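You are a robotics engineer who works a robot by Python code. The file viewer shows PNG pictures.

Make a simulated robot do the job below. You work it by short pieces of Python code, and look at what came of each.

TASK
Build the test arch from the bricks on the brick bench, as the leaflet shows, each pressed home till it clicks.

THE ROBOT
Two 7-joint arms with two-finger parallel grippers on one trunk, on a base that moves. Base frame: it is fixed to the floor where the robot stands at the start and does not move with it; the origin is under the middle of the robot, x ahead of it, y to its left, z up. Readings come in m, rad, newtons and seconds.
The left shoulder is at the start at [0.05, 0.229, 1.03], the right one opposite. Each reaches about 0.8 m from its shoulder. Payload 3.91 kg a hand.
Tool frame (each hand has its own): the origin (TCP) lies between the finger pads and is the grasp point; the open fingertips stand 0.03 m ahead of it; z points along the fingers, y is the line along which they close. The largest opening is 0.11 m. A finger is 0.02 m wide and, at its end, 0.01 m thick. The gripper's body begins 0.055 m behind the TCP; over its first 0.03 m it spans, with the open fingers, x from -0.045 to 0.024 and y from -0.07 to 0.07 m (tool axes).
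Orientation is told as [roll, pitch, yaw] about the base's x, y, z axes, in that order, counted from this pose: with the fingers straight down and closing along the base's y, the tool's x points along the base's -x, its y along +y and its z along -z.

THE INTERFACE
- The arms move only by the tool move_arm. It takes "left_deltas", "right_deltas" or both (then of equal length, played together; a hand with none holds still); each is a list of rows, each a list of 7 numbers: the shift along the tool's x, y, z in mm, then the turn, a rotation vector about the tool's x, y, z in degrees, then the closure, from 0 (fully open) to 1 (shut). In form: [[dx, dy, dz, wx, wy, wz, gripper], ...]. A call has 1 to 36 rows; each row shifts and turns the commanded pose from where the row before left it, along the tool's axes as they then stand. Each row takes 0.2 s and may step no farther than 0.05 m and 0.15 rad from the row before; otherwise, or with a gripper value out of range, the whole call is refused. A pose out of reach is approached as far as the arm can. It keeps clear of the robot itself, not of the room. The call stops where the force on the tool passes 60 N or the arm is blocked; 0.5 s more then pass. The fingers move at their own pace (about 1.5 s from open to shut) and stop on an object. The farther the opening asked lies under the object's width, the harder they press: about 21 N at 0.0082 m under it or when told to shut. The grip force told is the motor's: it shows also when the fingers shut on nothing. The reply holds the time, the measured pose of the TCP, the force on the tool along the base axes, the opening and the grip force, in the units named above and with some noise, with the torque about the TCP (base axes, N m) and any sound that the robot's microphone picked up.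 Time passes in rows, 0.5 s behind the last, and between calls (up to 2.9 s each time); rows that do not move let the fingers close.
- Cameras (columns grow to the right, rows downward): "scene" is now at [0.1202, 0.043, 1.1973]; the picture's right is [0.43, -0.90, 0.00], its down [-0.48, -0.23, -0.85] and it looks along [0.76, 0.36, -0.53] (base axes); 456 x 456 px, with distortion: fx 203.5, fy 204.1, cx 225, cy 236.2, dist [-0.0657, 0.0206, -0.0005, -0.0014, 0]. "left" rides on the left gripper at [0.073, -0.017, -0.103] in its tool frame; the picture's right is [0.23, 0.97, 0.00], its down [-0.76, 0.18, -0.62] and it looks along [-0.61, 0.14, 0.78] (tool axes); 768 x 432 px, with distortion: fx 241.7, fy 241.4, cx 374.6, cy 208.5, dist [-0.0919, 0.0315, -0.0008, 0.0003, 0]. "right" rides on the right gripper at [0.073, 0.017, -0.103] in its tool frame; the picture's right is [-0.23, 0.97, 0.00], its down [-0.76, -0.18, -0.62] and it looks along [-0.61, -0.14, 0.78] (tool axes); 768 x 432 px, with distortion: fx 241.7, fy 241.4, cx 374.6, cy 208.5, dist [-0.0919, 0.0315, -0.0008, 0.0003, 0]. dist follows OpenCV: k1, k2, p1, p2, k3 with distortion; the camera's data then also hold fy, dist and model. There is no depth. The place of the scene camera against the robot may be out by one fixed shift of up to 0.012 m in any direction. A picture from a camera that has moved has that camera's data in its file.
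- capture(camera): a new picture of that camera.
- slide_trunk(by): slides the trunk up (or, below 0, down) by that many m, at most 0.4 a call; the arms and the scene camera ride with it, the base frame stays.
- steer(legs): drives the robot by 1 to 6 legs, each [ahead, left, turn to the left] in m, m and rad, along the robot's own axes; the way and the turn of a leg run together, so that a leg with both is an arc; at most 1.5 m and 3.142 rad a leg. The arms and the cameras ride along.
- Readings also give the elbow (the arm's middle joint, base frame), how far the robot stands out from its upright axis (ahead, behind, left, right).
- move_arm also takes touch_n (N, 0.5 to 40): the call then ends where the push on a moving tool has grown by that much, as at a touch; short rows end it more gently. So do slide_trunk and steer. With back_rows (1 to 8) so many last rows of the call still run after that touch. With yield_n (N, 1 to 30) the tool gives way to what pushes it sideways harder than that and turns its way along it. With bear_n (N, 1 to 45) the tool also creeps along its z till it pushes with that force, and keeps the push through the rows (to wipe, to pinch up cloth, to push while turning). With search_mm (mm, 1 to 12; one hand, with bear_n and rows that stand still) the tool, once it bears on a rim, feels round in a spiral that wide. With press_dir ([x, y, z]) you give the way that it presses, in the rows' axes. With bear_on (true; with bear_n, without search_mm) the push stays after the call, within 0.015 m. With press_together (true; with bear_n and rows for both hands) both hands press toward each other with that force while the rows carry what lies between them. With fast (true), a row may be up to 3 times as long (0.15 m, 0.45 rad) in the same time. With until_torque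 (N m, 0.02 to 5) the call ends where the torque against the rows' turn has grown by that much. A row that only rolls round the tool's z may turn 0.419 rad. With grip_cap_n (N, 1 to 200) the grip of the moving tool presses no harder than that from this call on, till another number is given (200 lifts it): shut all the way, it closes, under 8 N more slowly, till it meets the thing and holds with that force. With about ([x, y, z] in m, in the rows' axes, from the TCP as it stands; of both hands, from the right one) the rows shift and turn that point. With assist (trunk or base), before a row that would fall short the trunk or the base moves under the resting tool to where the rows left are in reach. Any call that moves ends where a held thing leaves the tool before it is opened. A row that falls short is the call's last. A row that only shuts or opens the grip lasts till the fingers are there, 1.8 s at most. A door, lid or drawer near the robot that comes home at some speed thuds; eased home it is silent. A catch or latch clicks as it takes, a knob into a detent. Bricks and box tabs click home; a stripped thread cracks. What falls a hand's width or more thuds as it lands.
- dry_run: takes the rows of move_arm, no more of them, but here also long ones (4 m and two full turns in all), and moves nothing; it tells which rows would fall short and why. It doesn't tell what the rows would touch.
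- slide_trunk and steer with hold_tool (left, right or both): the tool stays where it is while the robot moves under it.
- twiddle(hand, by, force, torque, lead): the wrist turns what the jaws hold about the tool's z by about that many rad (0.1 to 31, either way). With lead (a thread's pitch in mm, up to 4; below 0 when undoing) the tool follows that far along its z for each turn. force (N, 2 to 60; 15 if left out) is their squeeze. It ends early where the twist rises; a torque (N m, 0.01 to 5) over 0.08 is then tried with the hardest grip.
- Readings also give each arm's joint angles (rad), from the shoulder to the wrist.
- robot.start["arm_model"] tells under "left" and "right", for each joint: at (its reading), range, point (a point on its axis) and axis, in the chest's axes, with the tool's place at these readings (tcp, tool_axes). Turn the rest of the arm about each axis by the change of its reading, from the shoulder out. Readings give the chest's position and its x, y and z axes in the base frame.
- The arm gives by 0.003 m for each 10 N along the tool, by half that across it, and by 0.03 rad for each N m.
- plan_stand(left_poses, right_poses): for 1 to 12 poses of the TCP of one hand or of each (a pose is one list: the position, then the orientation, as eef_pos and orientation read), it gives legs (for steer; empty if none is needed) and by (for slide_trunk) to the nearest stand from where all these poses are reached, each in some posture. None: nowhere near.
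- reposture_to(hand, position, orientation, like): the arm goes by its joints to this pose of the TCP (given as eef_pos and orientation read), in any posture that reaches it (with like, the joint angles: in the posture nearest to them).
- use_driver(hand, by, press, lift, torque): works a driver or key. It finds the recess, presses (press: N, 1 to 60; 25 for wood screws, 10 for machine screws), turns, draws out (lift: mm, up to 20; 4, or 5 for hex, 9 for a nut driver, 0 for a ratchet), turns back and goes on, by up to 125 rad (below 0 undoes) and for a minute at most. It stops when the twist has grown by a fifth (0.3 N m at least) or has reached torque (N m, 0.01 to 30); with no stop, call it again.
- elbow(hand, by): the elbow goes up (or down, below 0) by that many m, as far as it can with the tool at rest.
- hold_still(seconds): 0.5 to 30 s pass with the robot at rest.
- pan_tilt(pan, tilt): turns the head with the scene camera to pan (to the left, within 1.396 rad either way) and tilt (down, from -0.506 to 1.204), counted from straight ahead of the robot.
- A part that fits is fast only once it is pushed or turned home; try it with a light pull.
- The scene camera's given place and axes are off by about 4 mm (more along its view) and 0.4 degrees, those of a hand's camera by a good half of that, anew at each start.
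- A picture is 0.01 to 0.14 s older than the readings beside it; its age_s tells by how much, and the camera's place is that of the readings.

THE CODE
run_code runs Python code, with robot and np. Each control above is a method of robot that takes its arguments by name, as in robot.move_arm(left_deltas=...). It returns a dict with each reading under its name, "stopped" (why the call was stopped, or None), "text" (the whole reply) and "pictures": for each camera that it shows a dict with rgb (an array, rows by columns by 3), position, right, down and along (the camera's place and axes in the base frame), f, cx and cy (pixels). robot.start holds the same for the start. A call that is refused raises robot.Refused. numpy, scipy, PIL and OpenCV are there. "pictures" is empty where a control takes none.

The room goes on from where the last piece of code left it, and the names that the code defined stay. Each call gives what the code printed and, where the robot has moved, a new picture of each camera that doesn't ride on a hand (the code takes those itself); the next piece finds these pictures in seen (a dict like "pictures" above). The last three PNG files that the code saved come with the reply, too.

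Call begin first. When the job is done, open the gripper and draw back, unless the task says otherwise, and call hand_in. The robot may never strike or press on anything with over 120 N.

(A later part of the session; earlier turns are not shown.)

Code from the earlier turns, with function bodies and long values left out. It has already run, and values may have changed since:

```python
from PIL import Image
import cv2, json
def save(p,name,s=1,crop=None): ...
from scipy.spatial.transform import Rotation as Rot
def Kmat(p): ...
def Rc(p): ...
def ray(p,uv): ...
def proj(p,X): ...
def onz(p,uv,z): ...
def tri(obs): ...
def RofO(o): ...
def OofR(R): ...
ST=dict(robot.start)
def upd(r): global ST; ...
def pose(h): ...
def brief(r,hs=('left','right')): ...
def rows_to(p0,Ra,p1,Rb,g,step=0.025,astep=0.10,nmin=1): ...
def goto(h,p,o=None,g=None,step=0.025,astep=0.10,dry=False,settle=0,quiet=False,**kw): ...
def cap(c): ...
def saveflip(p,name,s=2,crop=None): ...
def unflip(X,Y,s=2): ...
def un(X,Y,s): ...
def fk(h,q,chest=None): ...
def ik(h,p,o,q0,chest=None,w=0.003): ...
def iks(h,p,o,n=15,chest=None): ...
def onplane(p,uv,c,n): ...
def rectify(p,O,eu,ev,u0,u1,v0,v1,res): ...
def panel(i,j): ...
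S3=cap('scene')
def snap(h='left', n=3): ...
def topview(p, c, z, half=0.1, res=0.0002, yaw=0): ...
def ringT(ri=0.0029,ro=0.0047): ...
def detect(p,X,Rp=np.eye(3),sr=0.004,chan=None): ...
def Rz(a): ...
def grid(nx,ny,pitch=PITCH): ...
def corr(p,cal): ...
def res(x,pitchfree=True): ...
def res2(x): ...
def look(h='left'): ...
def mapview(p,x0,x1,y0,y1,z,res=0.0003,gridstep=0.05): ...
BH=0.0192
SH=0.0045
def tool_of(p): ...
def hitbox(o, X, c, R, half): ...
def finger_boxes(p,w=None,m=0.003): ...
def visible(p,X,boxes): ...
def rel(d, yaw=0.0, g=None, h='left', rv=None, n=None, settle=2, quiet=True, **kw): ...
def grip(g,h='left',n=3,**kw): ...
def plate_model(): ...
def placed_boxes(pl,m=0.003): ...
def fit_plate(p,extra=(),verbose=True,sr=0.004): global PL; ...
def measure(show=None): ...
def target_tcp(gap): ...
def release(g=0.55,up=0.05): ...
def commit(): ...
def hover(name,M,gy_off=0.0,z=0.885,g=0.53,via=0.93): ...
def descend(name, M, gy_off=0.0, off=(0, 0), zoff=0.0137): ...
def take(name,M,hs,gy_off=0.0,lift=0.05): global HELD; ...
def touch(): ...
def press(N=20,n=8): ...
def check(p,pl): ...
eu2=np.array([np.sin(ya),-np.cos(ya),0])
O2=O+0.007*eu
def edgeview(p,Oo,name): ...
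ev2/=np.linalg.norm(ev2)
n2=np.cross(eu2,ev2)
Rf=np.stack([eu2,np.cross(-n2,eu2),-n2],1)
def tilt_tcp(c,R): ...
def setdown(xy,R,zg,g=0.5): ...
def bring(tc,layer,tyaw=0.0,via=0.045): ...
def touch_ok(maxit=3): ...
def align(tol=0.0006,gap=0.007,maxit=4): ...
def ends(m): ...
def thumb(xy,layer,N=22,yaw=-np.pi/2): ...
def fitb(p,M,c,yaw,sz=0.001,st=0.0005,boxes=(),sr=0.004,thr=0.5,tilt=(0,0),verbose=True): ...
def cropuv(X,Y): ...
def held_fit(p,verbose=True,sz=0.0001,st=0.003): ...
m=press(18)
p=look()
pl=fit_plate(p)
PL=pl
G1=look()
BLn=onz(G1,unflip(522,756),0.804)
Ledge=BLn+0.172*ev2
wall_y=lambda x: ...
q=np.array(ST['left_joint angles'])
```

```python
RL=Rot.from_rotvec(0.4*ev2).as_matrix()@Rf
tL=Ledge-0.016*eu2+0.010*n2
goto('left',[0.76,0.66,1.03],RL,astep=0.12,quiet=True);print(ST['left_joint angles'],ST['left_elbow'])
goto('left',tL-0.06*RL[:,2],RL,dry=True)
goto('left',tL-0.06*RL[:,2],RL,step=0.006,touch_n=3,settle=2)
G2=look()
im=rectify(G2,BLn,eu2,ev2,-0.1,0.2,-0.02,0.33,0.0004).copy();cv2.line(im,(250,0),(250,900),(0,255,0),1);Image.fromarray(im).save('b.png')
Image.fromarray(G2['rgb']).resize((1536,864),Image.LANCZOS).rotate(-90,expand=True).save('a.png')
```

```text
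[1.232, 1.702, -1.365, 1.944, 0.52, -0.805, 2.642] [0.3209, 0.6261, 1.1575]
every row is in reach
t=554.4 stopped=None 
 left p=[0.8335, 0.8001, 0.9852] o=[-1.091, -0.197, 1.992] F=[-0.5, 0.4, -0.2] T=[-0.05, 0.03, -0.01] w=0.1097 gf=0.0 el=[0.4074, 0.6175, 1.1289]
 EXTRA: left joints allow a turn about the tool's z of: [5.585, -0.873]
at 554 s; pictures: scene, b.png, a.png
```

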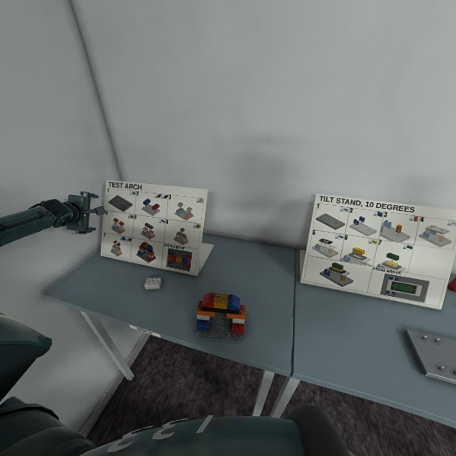

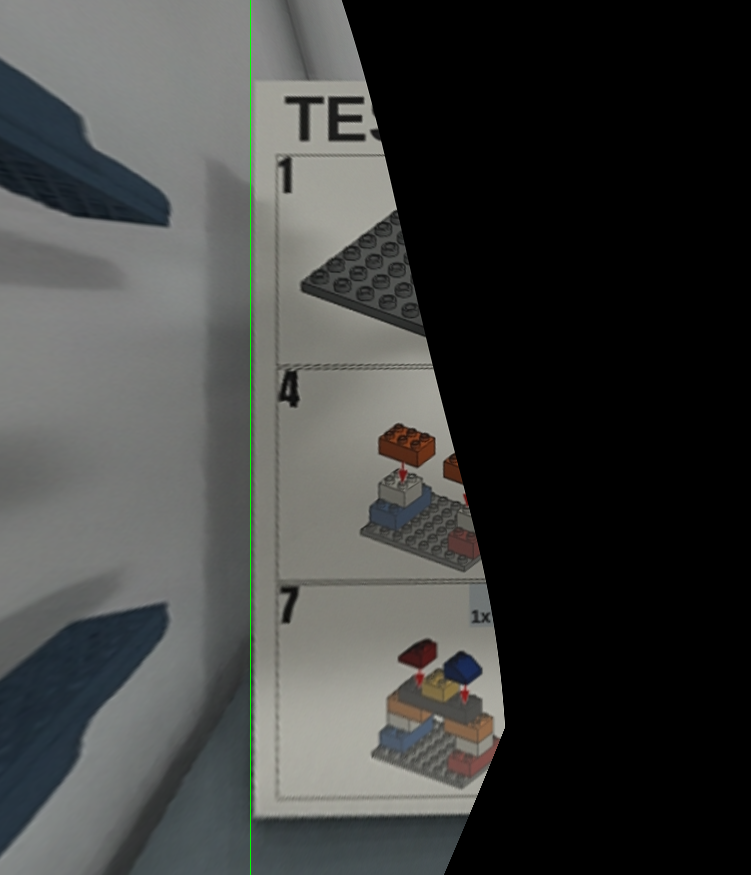

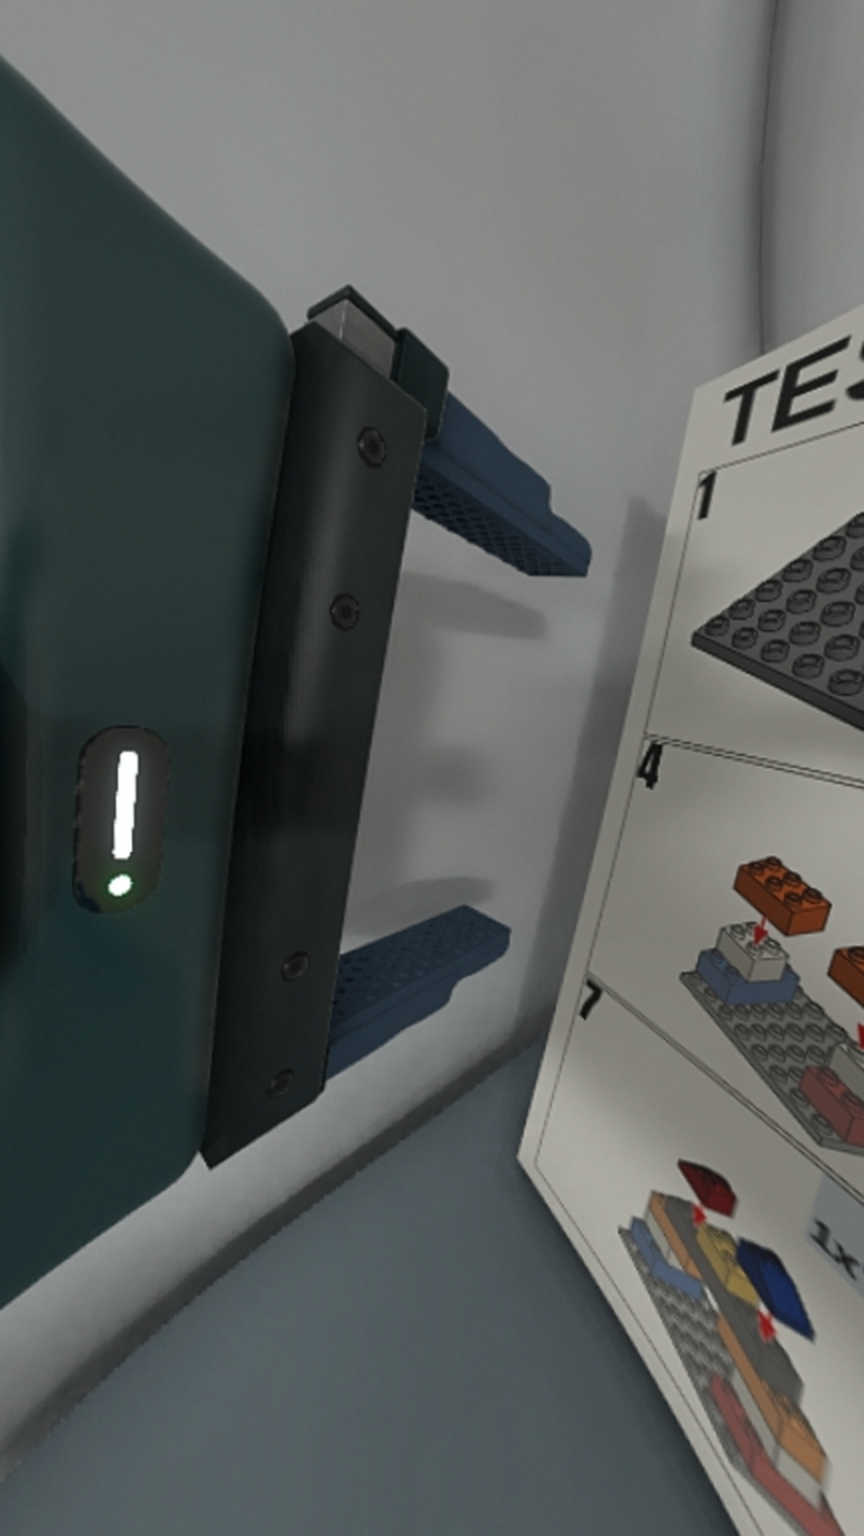

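```python
r=goto('left',tL,RL,step=0.003,touch_n=2.5,settle=1)
def lview(sh,name='b.png'):
    p=look();im=rectify(p,BLn+sh*eu2,eu2,ev2,-0.1,0.2,-0.02,0.33,0.0004).copy();cv2.line(im,(250,0),(250,900),(0,255,0),1)
    for v in(0,0.297): cv2.line(im,(230,int((0.33-v)/0.0004)),(400,int((0.33-v)/0.0004)),(0,255,0),1)
    Image.fromarray(im).save(name)
lview(0,'a.png')
if not r['stopped']:
    r=goto('left',tL+0.068*eu2,RL,step=0.003,touch_n=6,settle=1)
    lview(0.06)
```

```text
t=559.3 stopped=None 
 left p=[0.8802, 0.8283, 0.9589] o=[-1.084, -0.197, 1.997] F=[-0.1, 0.1, 0.7] T=[0.01, 0.01, -0.03] w=0.1097 gf=0.1 el=[0.4852, 0.5873, 1.1068]
 EXTRA: left joints allow a turn about the tool's z of: [4.538, -1.396]
t=564.4 stopped=None 
 left p=[0.8881, 0.7591, 0.9588] o=[-1.084, -0.199, 1.997] F=[-0.6, 0.0, -0.1] T=[0.04, -0.02, 0.03] w=0.1096 gf=0.2 el=[0.4552, 0.6023, 1.1034]
 EXTRA: left joints allow a turn about the tool's z of: [6.109, -3.84]
at 564 s; pictures: scene, a.png, b.png
```

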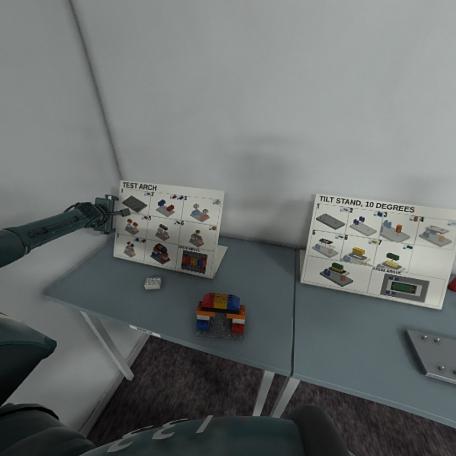

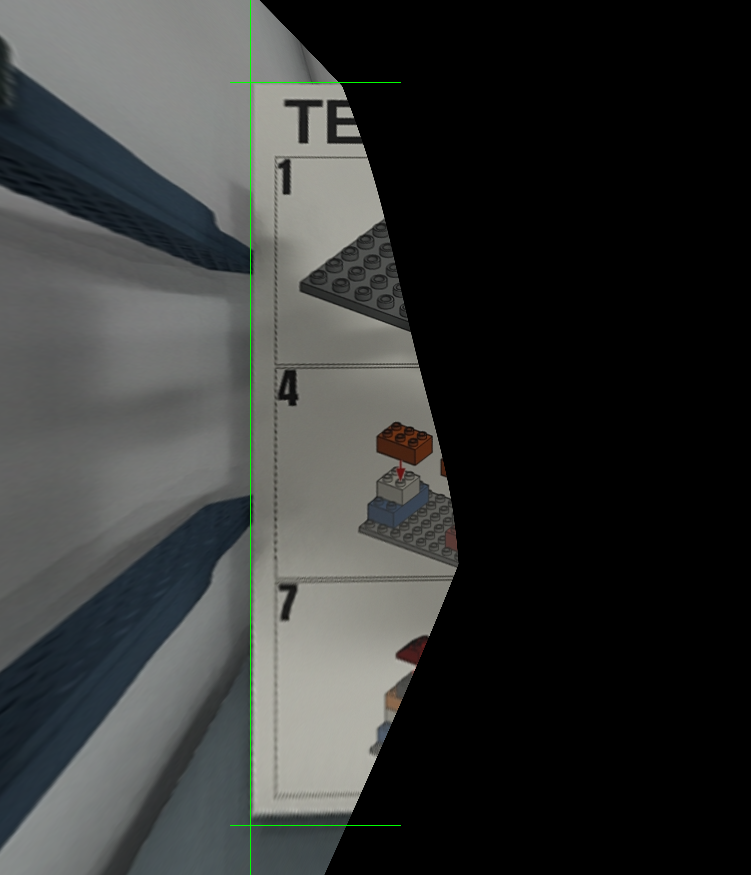

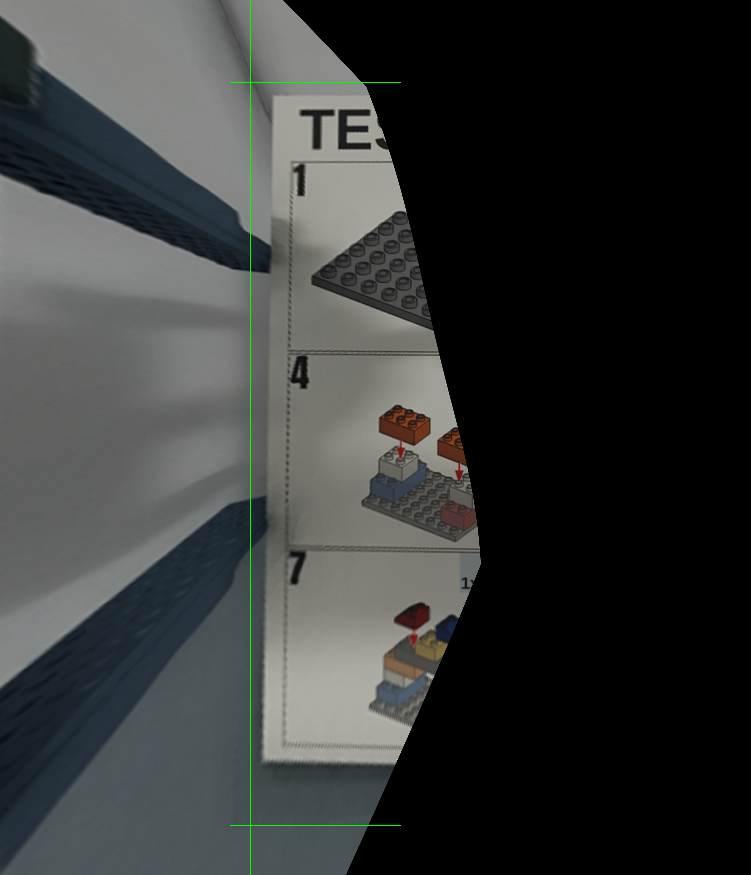

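```python
p=look()
Xr=BLn+0.06*eu2+(-0.1+262*0.0004)*eu2+(0.33-763*0.0004)*ev2
d=Xr-p['position'];BL2=p['position']+d*(0.8055-p['position'][2])/d[2];print('BL',BL2)
t,R=pose('left')
goto('left',t-0.012*eu2-0.0*R[:,2],quiet=True,step=0.004)
t,R=pose('left')
goto('left',t-0.07*R[:,2],quiet=True,step=0.01)
goto('left',[0.76,0.60,1.02],Rf,quiet=True,settle=2)
G3=look();Image.fromarray(G3['rgb']).resize((1536,864),Image.LANCZOS).rotate(-90,expand=True).save('a.png')
S6=cap('scene');save(S6,'b.png',6,(90,160,270,320));brief(ST,('left',))
```

```text
BL [0.8206 0.7517 0.8055]
t=569.4 stopped=None 
 left p=[0.7584, 0.5989, 1.0187] o=[-1.059, 0.007, 1.647] F=[-0.3, -1.1, -0.3] T=[0.03, -0.01, 0.04] w=0.1097 gf=0.1 el=[0.3021, 0.6258, 1.1745]
 EXTRA: left joints allow a turn about the tool's z of: [6.283, -0.698]
at 569 s; pictures: scene, a.png, b.png
```

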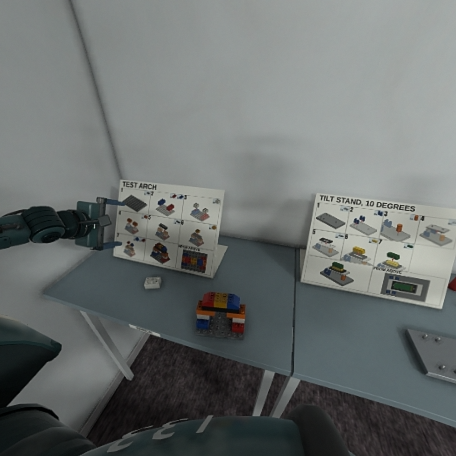

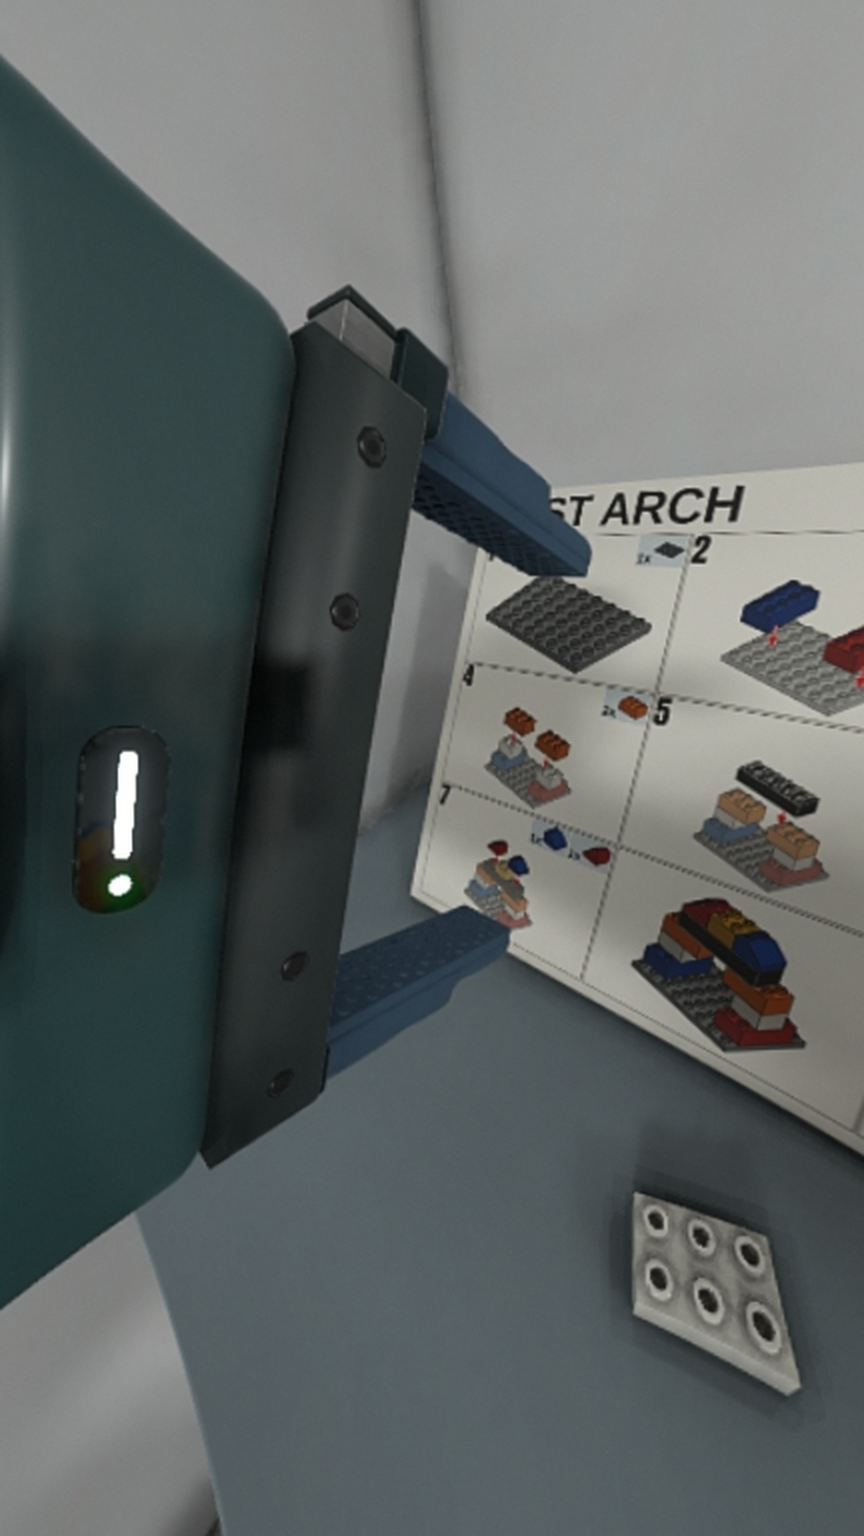

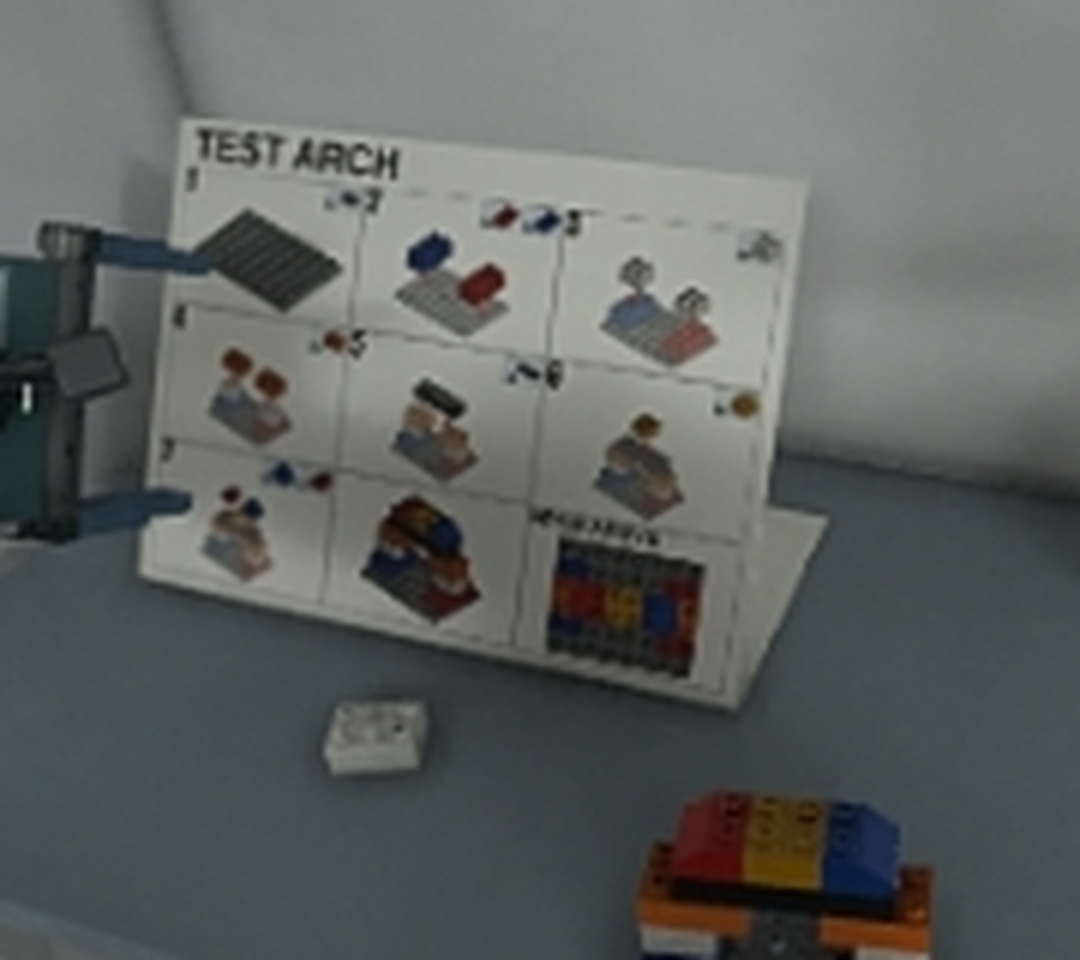

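```python
def unrot(X,Y): return un(Y,863-X,2)
A_=onz(G3,unrot(411,893),0.8045);B_=onz(G3,unrot(862,1154),0.8045);print(A_,B_,np.arctan2(B_[0]-A_[0],-(B_[1]-A_[1])))
print('scene',onz(S6,un(140,576,6)+[90,160],0.8045),onz(S6,un(737,710,6)+[90,160],0.8045))
print('orig scene',onz(S3,un(118,401,4)+[150,170],0.8045),onz(S3,un(600,500,4)+[150,170],0.8045))
BL2=np.r_[(A_[:2]+BL2[:2])/2,0.805]
Le=BL2+0.172*ev2
t0=Le-0.018*eu2+0.006*n2
goto('left',t0+0.06*n2,Rf,dry=True)
goto('left',t0+0.06*n2,Rf,quiet=True,step=0.015)
r=goto('left',t0,Rf,step=0.004,touch_n=2.5,settle=1)
BLn=BL2
if not r['stopped']:
    r=goto('left',t0+0.088*eu2,Rf,step=0.004,touch_n=6,settle=1);lview(0.08)
S6=cap('scene');save(S6,'a.png',6,(100,160,280,340))
```

```text
[0.8253 0.752  0.8045] [0.8417 0.4705 0.8045] 0.05825453869435603
scene [0.8295 0.7484 0.8045] [0.8583 0.3333 0.8045]
orig scene [0.8425 0.5016 0.8045] [0.8749 0.0872 0.8045]
every row is in reach
t=576.2 stopped=None 
 left p=[0.9031, 0.7784, 0.9567] o=[-1.055, 0.0, 1.64] F=[-0.4, -0.3, -0.2] T=[0.02, -0.01, -0.01] w=0.1097 gf=0.0 el=[0.5174, 0.5659, 1.0908]
 EXTRA: left joints allow a turn about the tool's z of: [3.491, -2.618]
t=581.3 stopped=None 
 left p=[0.9069, 0.6887, 0.9579] o=[-1.054, -0.008, 1.644] F=[-0.4, 0.1, -0.2] T=[0.0, -0.02, 0.01] w=0.1097 gf=0.1 el=[0.455, 0.6039, 1.1127]
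 EXTRA: left joints allow a turn about the tool's z of: [4.189, -2.269]
at 581 s; pictures: scene, b.png, a.png
```

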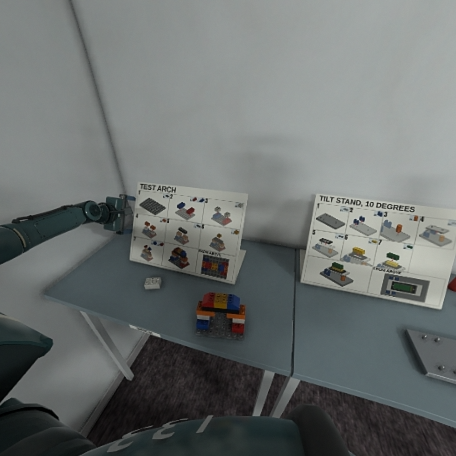

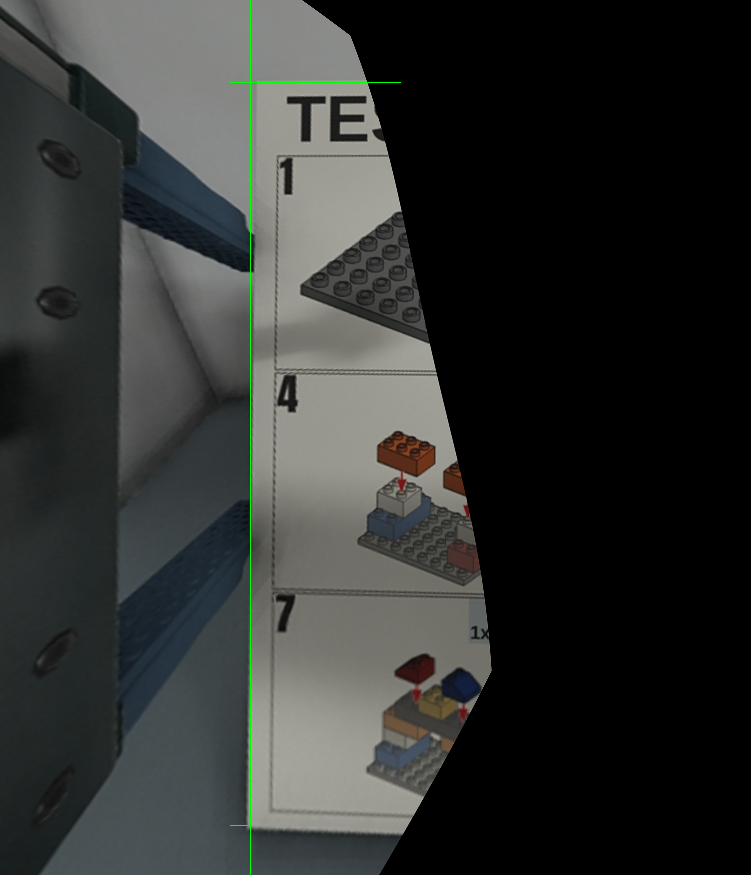

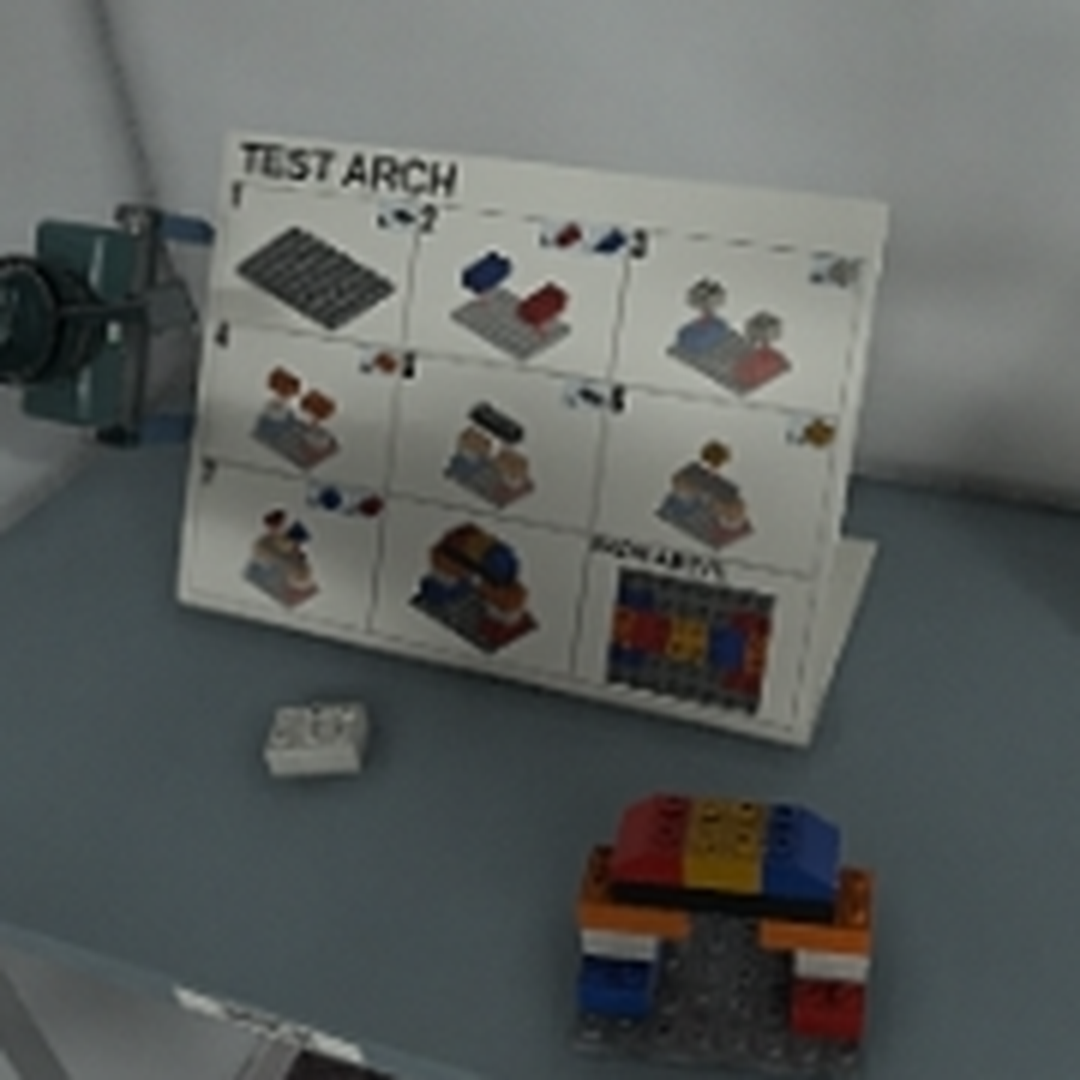

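```python
r=goto('left',t0+0.175*eu2,Rf,step=0.004,touch_n=6,settle=1);lview(0.167,'a.png')
if not r['stopped']:
    r=goto('left',t0+0.260*eu2,Rf,step=0.004,touch_n=6,settle=1);lview(0.252,'b.png')
    t,R=pose('left')
    goto('left',t-0.015*eu2,Rf,quiet=True,step=0.005)
    goto('left',t-0.015*eu2+0.09*n2,Rf,quiet=True,step=0.012)
    goto('left',[0.72,0.52,1.08],[0,-0.5,0.0],astep=0.12,settle=1)
S7=cap('scene');save(S7,'c.png',5,(120,160,360,360))
```

```text
t=586.2 stopped=None 
 left p=[0.9138, 0.5997, 0.9576] o=[-1.049, 0.002, 1.648] F=[0.2, 1.6, 0.2] T=[0.03, 0.06, 0.0] w=0.1096 gf=0.2 el=[0.4566, 0.6047, 1.1199]
 EXTRA: left joints allow a turn about the tool's z of: [6.283, -1.047]
t=590.8 stopped=None 
 left p=[0.9209, 0.5157, 0.9575] o=[-1.049, 0.004, 1.648] F=[-0.3, 0.7, -0.1] T=[0.04, 0.02, 0.02] w=0.1097 gf=0.1 el=[0.4751, 0.5936, 1.1056]
 EXTRA: left joints allow a turn about the tool's z of: [6.283, -3.665]
t=597.6 stopped=None 
 left p=[0.7201, 0.5206, 1.0815] o=[-0.002, -0.493, -0.002] F=[0.9, 0.4, 0.6] T=[0.01, 0.02, 0.01] w=0.1097 gf=0.1 el=[0.3673, 0.6288, 1.1577]
 EXTRA: left joints allow a turn about the tool's z of: [3.316, -2.443]
at 598 s; pictures: scene, a.png, b.png, c.png
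```

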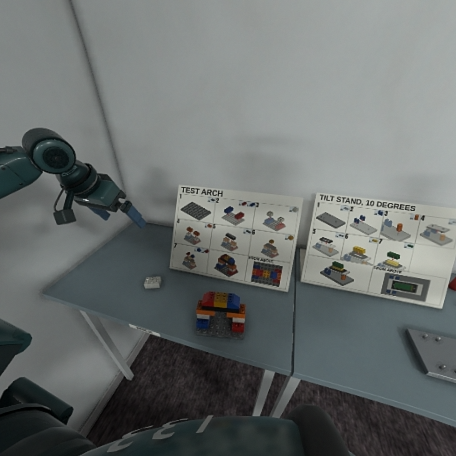

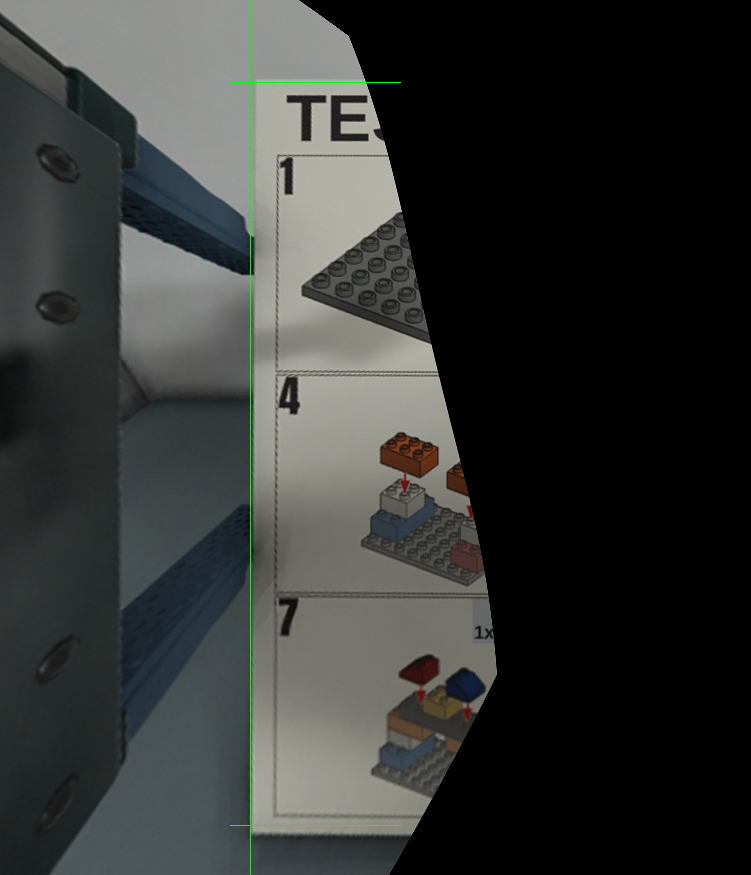

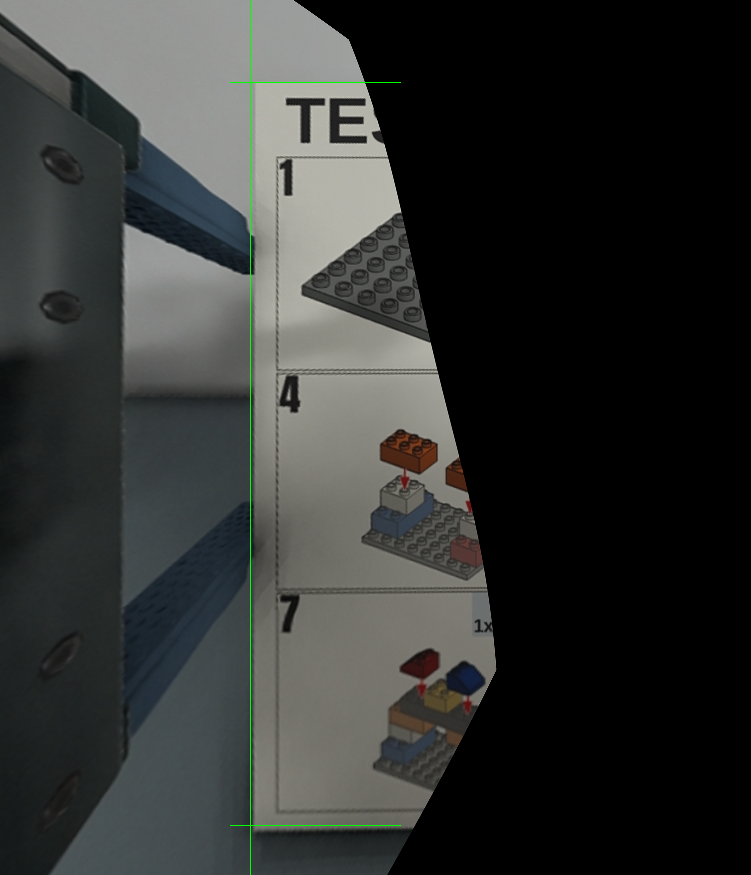

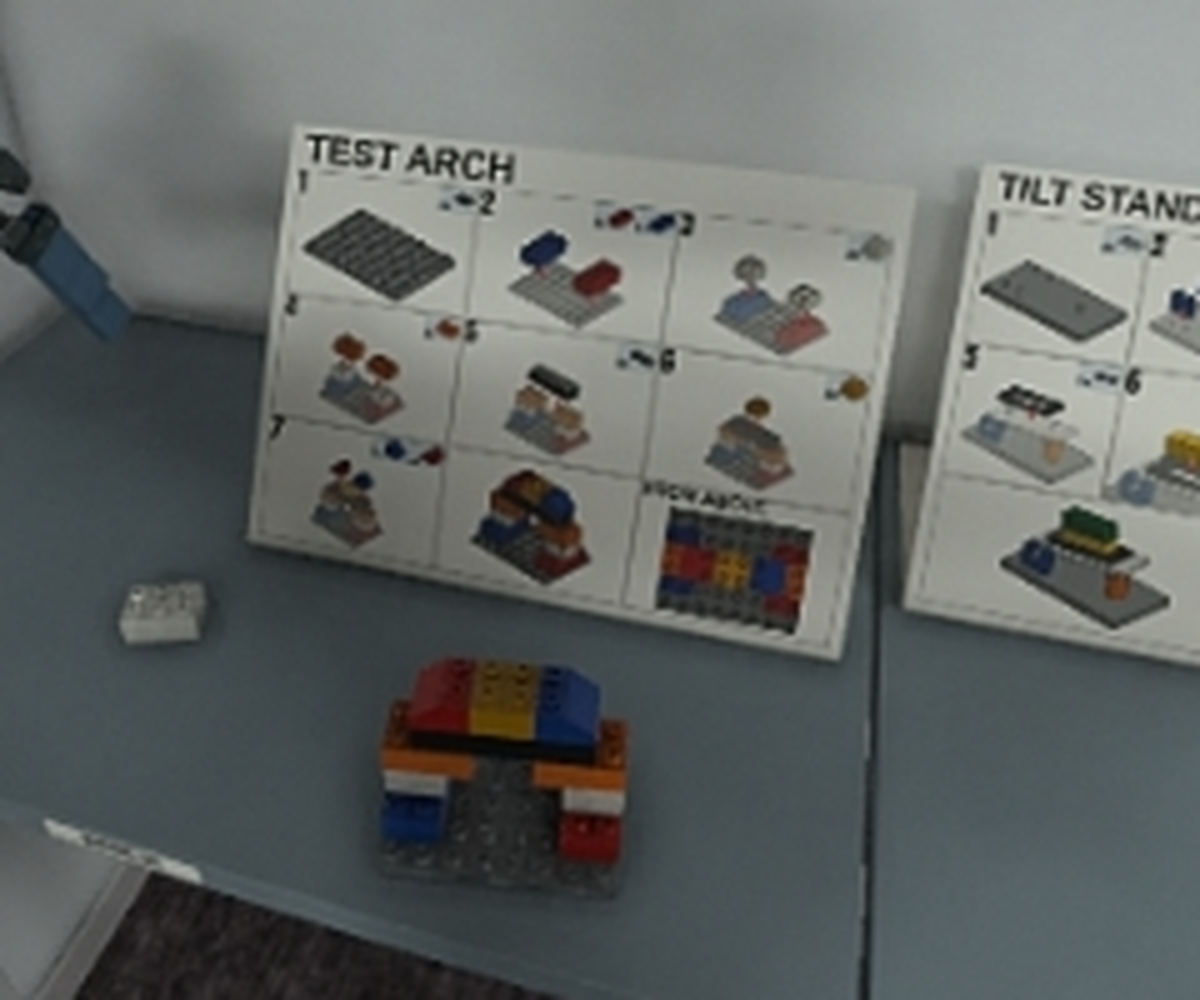

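```python
print('now',onz(S7,un(247,544,5)+[120,160],0.8045),onz(S7,un(839,660,5)+[120,160],0.8045))
r=upd(robot.steer(legs=[[-0.17,0.0,0.0]]));brief(r)
goto('left',[0.56,0.30,1.0],[0,-0.6,0.235],quiet=True)
goto('left',[0.585,0.215,0.885],[0,-0.8,0.235],dry=True)
goto('left',[0.585,0.215,0.885],[0,-0.8,0.235],step=0.008,touch_n=3,settle=2)
p=look();saveflip(p,'a.png',2)
Rp=Rz(PL['yaw']);Of=PL['c']+Rp@np.array([-0.016,0,0])
im=rectify(p,Of,-Rp[:,1],np.array([0,0,1.]),-0.085,0.085,-0.03,0.11,0.00015).copy()
for l in range(6):
    rr=int((0.11-(l*BH-SH))/0.00015);cv2.line(im,(0,rr),(110,rr),(0,255,0),1);cv2.line(im,(1020,rr),(1133,rr),(0,255,0),1)
Image.fromarray(np.clip(im.astype(float)*1.5,0,255).astype(np.uint8)).save('b.png')
```

```text
now [0.8452 0.4979 0.8045] [0.8835 0.0844 0.8045]
t=599.3 stopped=None 
 left p=[0.5509, 0.5212, 1.0815] o=[-0.003, -0.495, 0.001] F=[-0.5, 0.1, 0.4] T=[0.02, 0.02, 0.02] w=0.1097 gf=0.1 el=[0.1937, 0.6304, 1.1541]
 right p=[0.4029, -0.2774, 1.1507] o=[0.001, -0.001, 0.004] F=[-0.9, 0.3, -0.6] T=[-0.01, 0.0, 0.01] w=0.1101 gf=0.1 el=[0.1914, -0.4429, 1.2038]
every row is in reach
t=608.3 stopped=None 
 left p=[0.5856, 0.2157, 0.885] o=[-0.002, -0.798, 0.238] F=[-0.1, -0.2, -0.1] T=[0.04, -0.03, 0.01] w=0.1097 gf=0.0 el=[0.4073, 0.4785, 1.0353]
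 EXTRA: left joints allow a turn about the tool's z of: [5.411, -2.443]
at 608 s; pictures: scene, a.png, b.png
```

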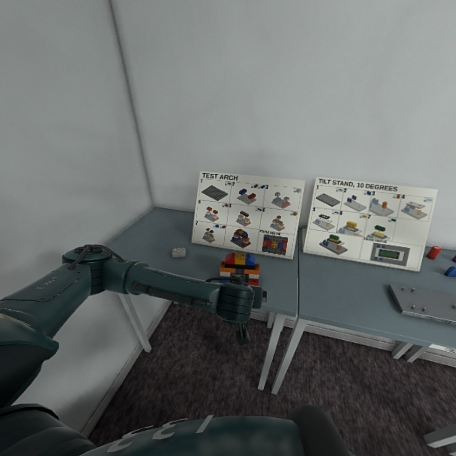

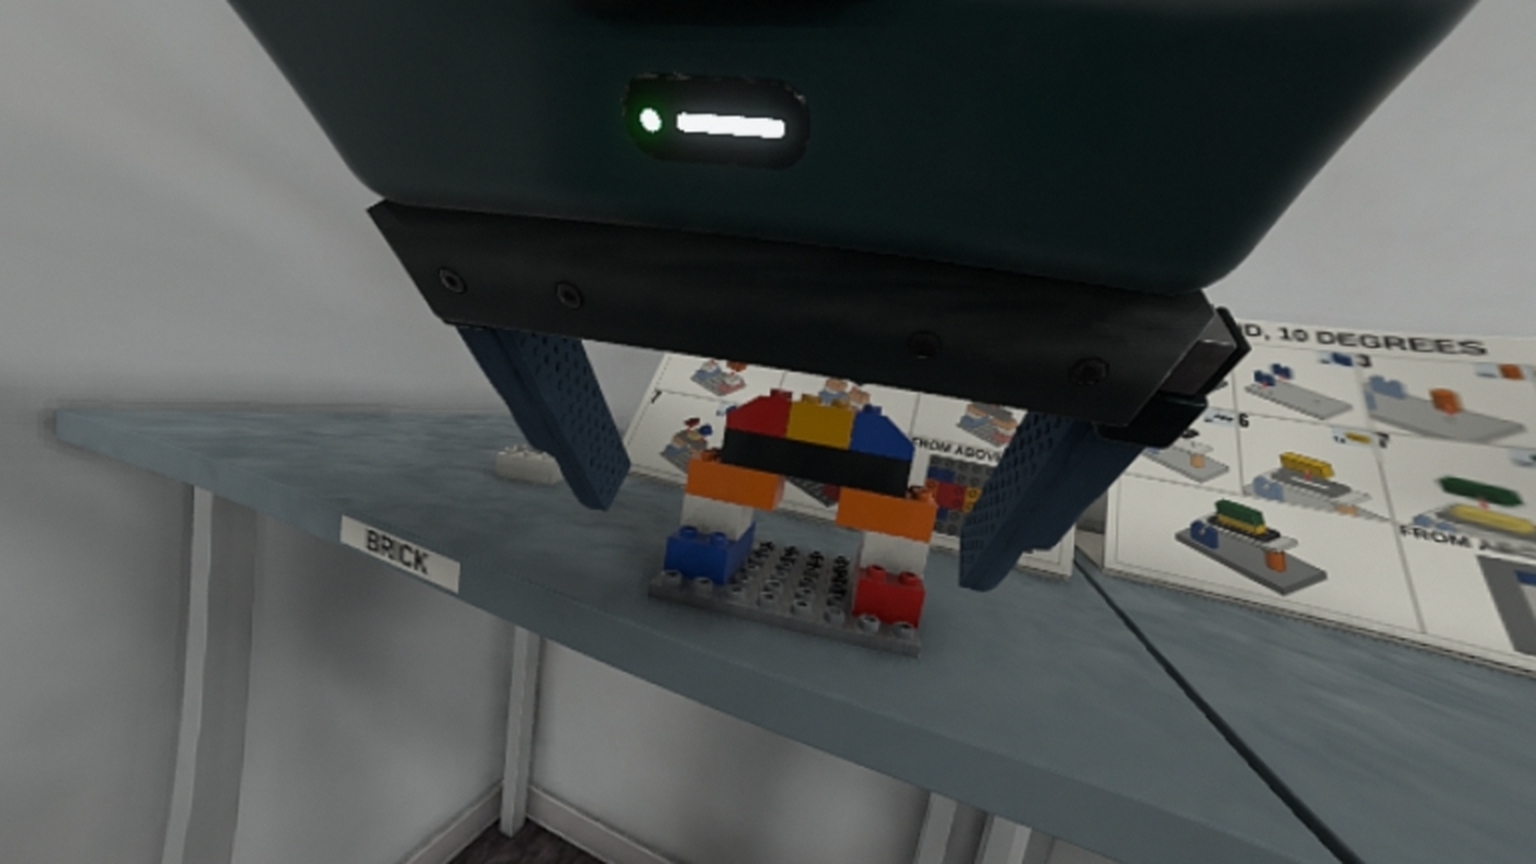

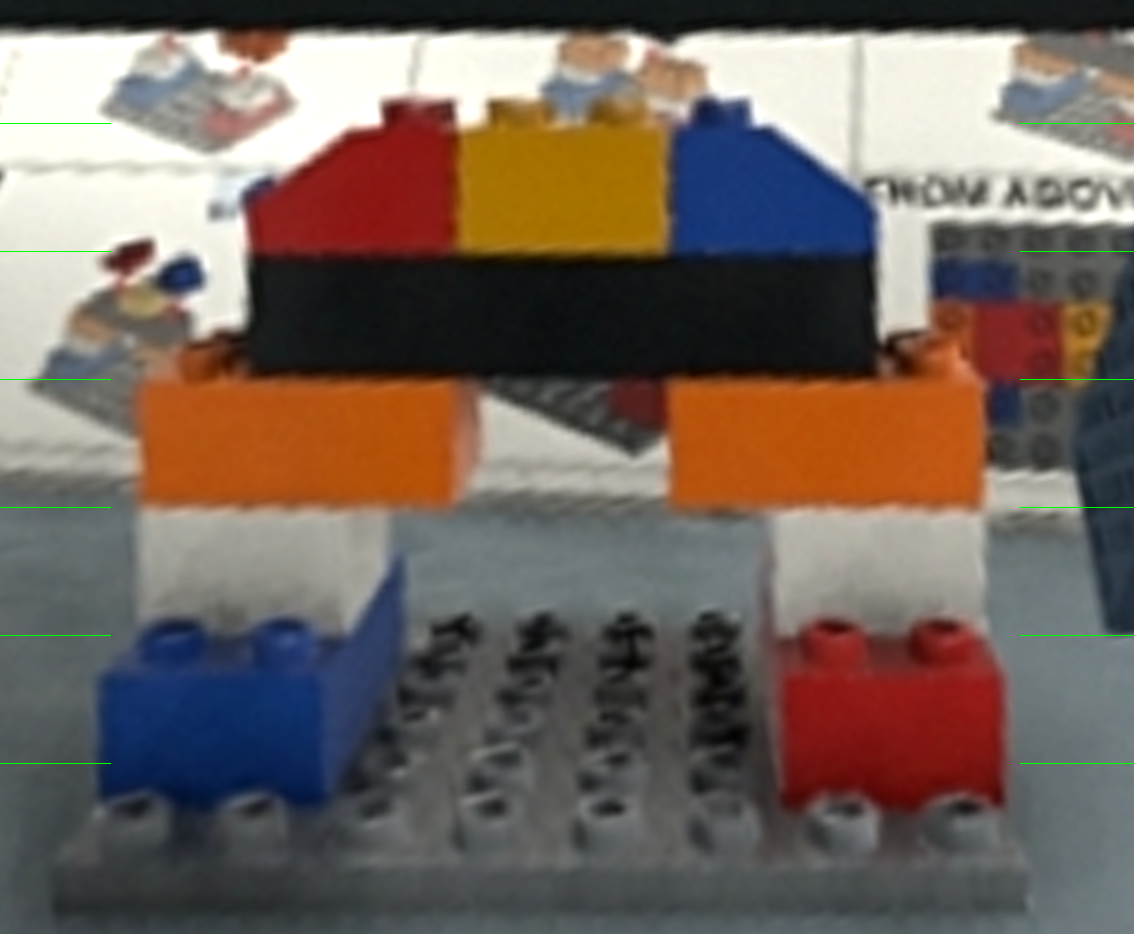

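```python
goto('left',[0.55,0.24,0.97],[0,-0.6,0.2],quiet=True,step=0.015)
goto('left',[0.47,0.45,1.12],[0,-0.2,0.0],g=0.0,settle=1)
r=upd(robot.hold_still(seconds=2));brief(r)
save(cap('scene'),'a.png',4,(120,130,400,360))
```

```text
t=613.0 stopped=None 
 left p=[0.4704, 0.4501, 1.1199] o=[-0.004, -0.196, -0.004] F=[-0.5, 0.4, 0.7] T=[0.01, 0.01, 0.0] w=0.1097 gf=0.0 el=[0.2378, 0.6217, 1.1578]
 EXTRA: left joints allow a turn about the tool's z of: [3.665, -2.269]
t=615.0 stopped=None 
 left p=[0.4705, 0.45, 1.1198] o=[-0.003, -0.196, -0.004] F=[0.5, 0.3, -0.3] T=[-0.01, 0.0, -0.03] w=0.1097 gf=0.1 el=[0.2362, 0.6213, 1.1573]
 right p=[0.4026, -0.2774, 1.1506] o=[0.001, -0.001, 0.004] F=[0.8, -0.7, 0.3] T=[0.01, 0.0, 0.01] w=0.1101 gf=0.0 el=[0.1945, -0.4431, 1.2044]
at 615 s; pictures: scene, a.png
```

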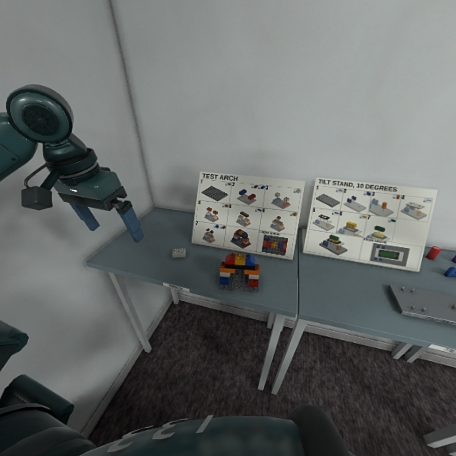

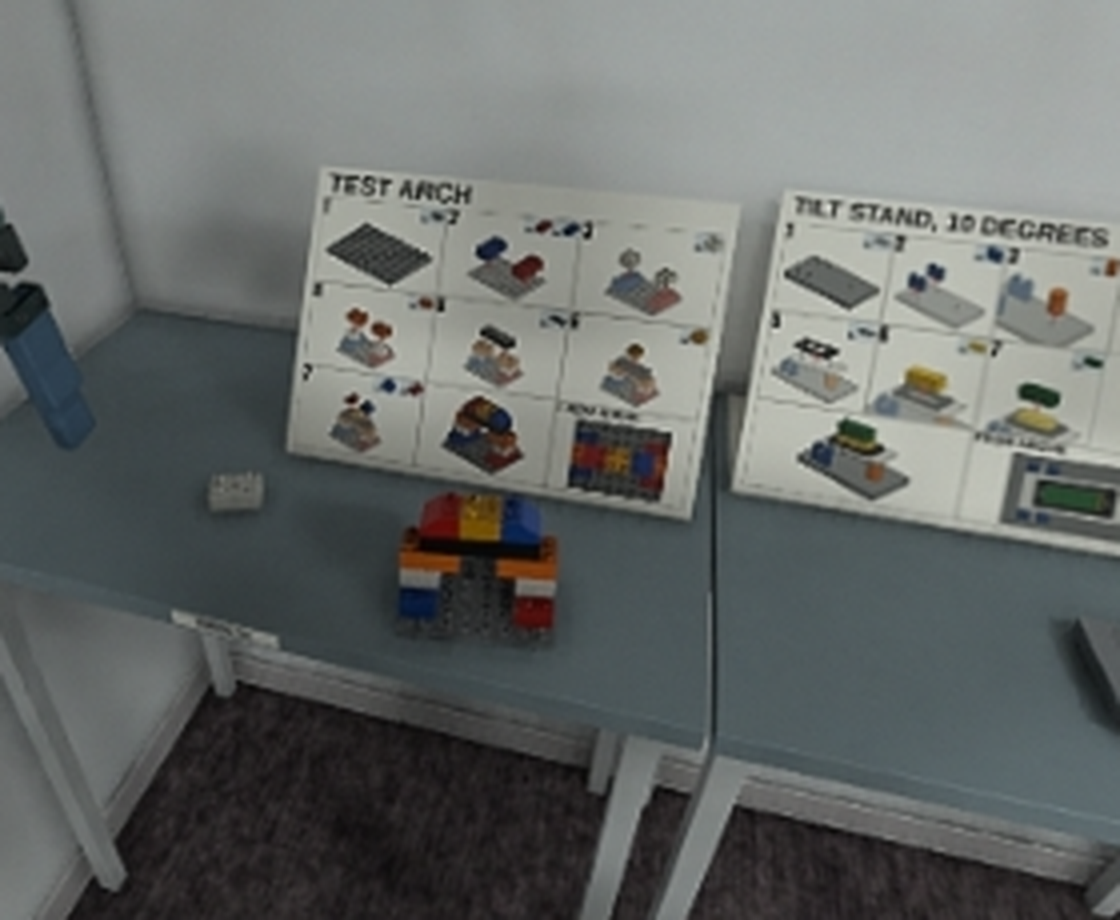

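Request:
hand_in()

```text
Handed in.
```

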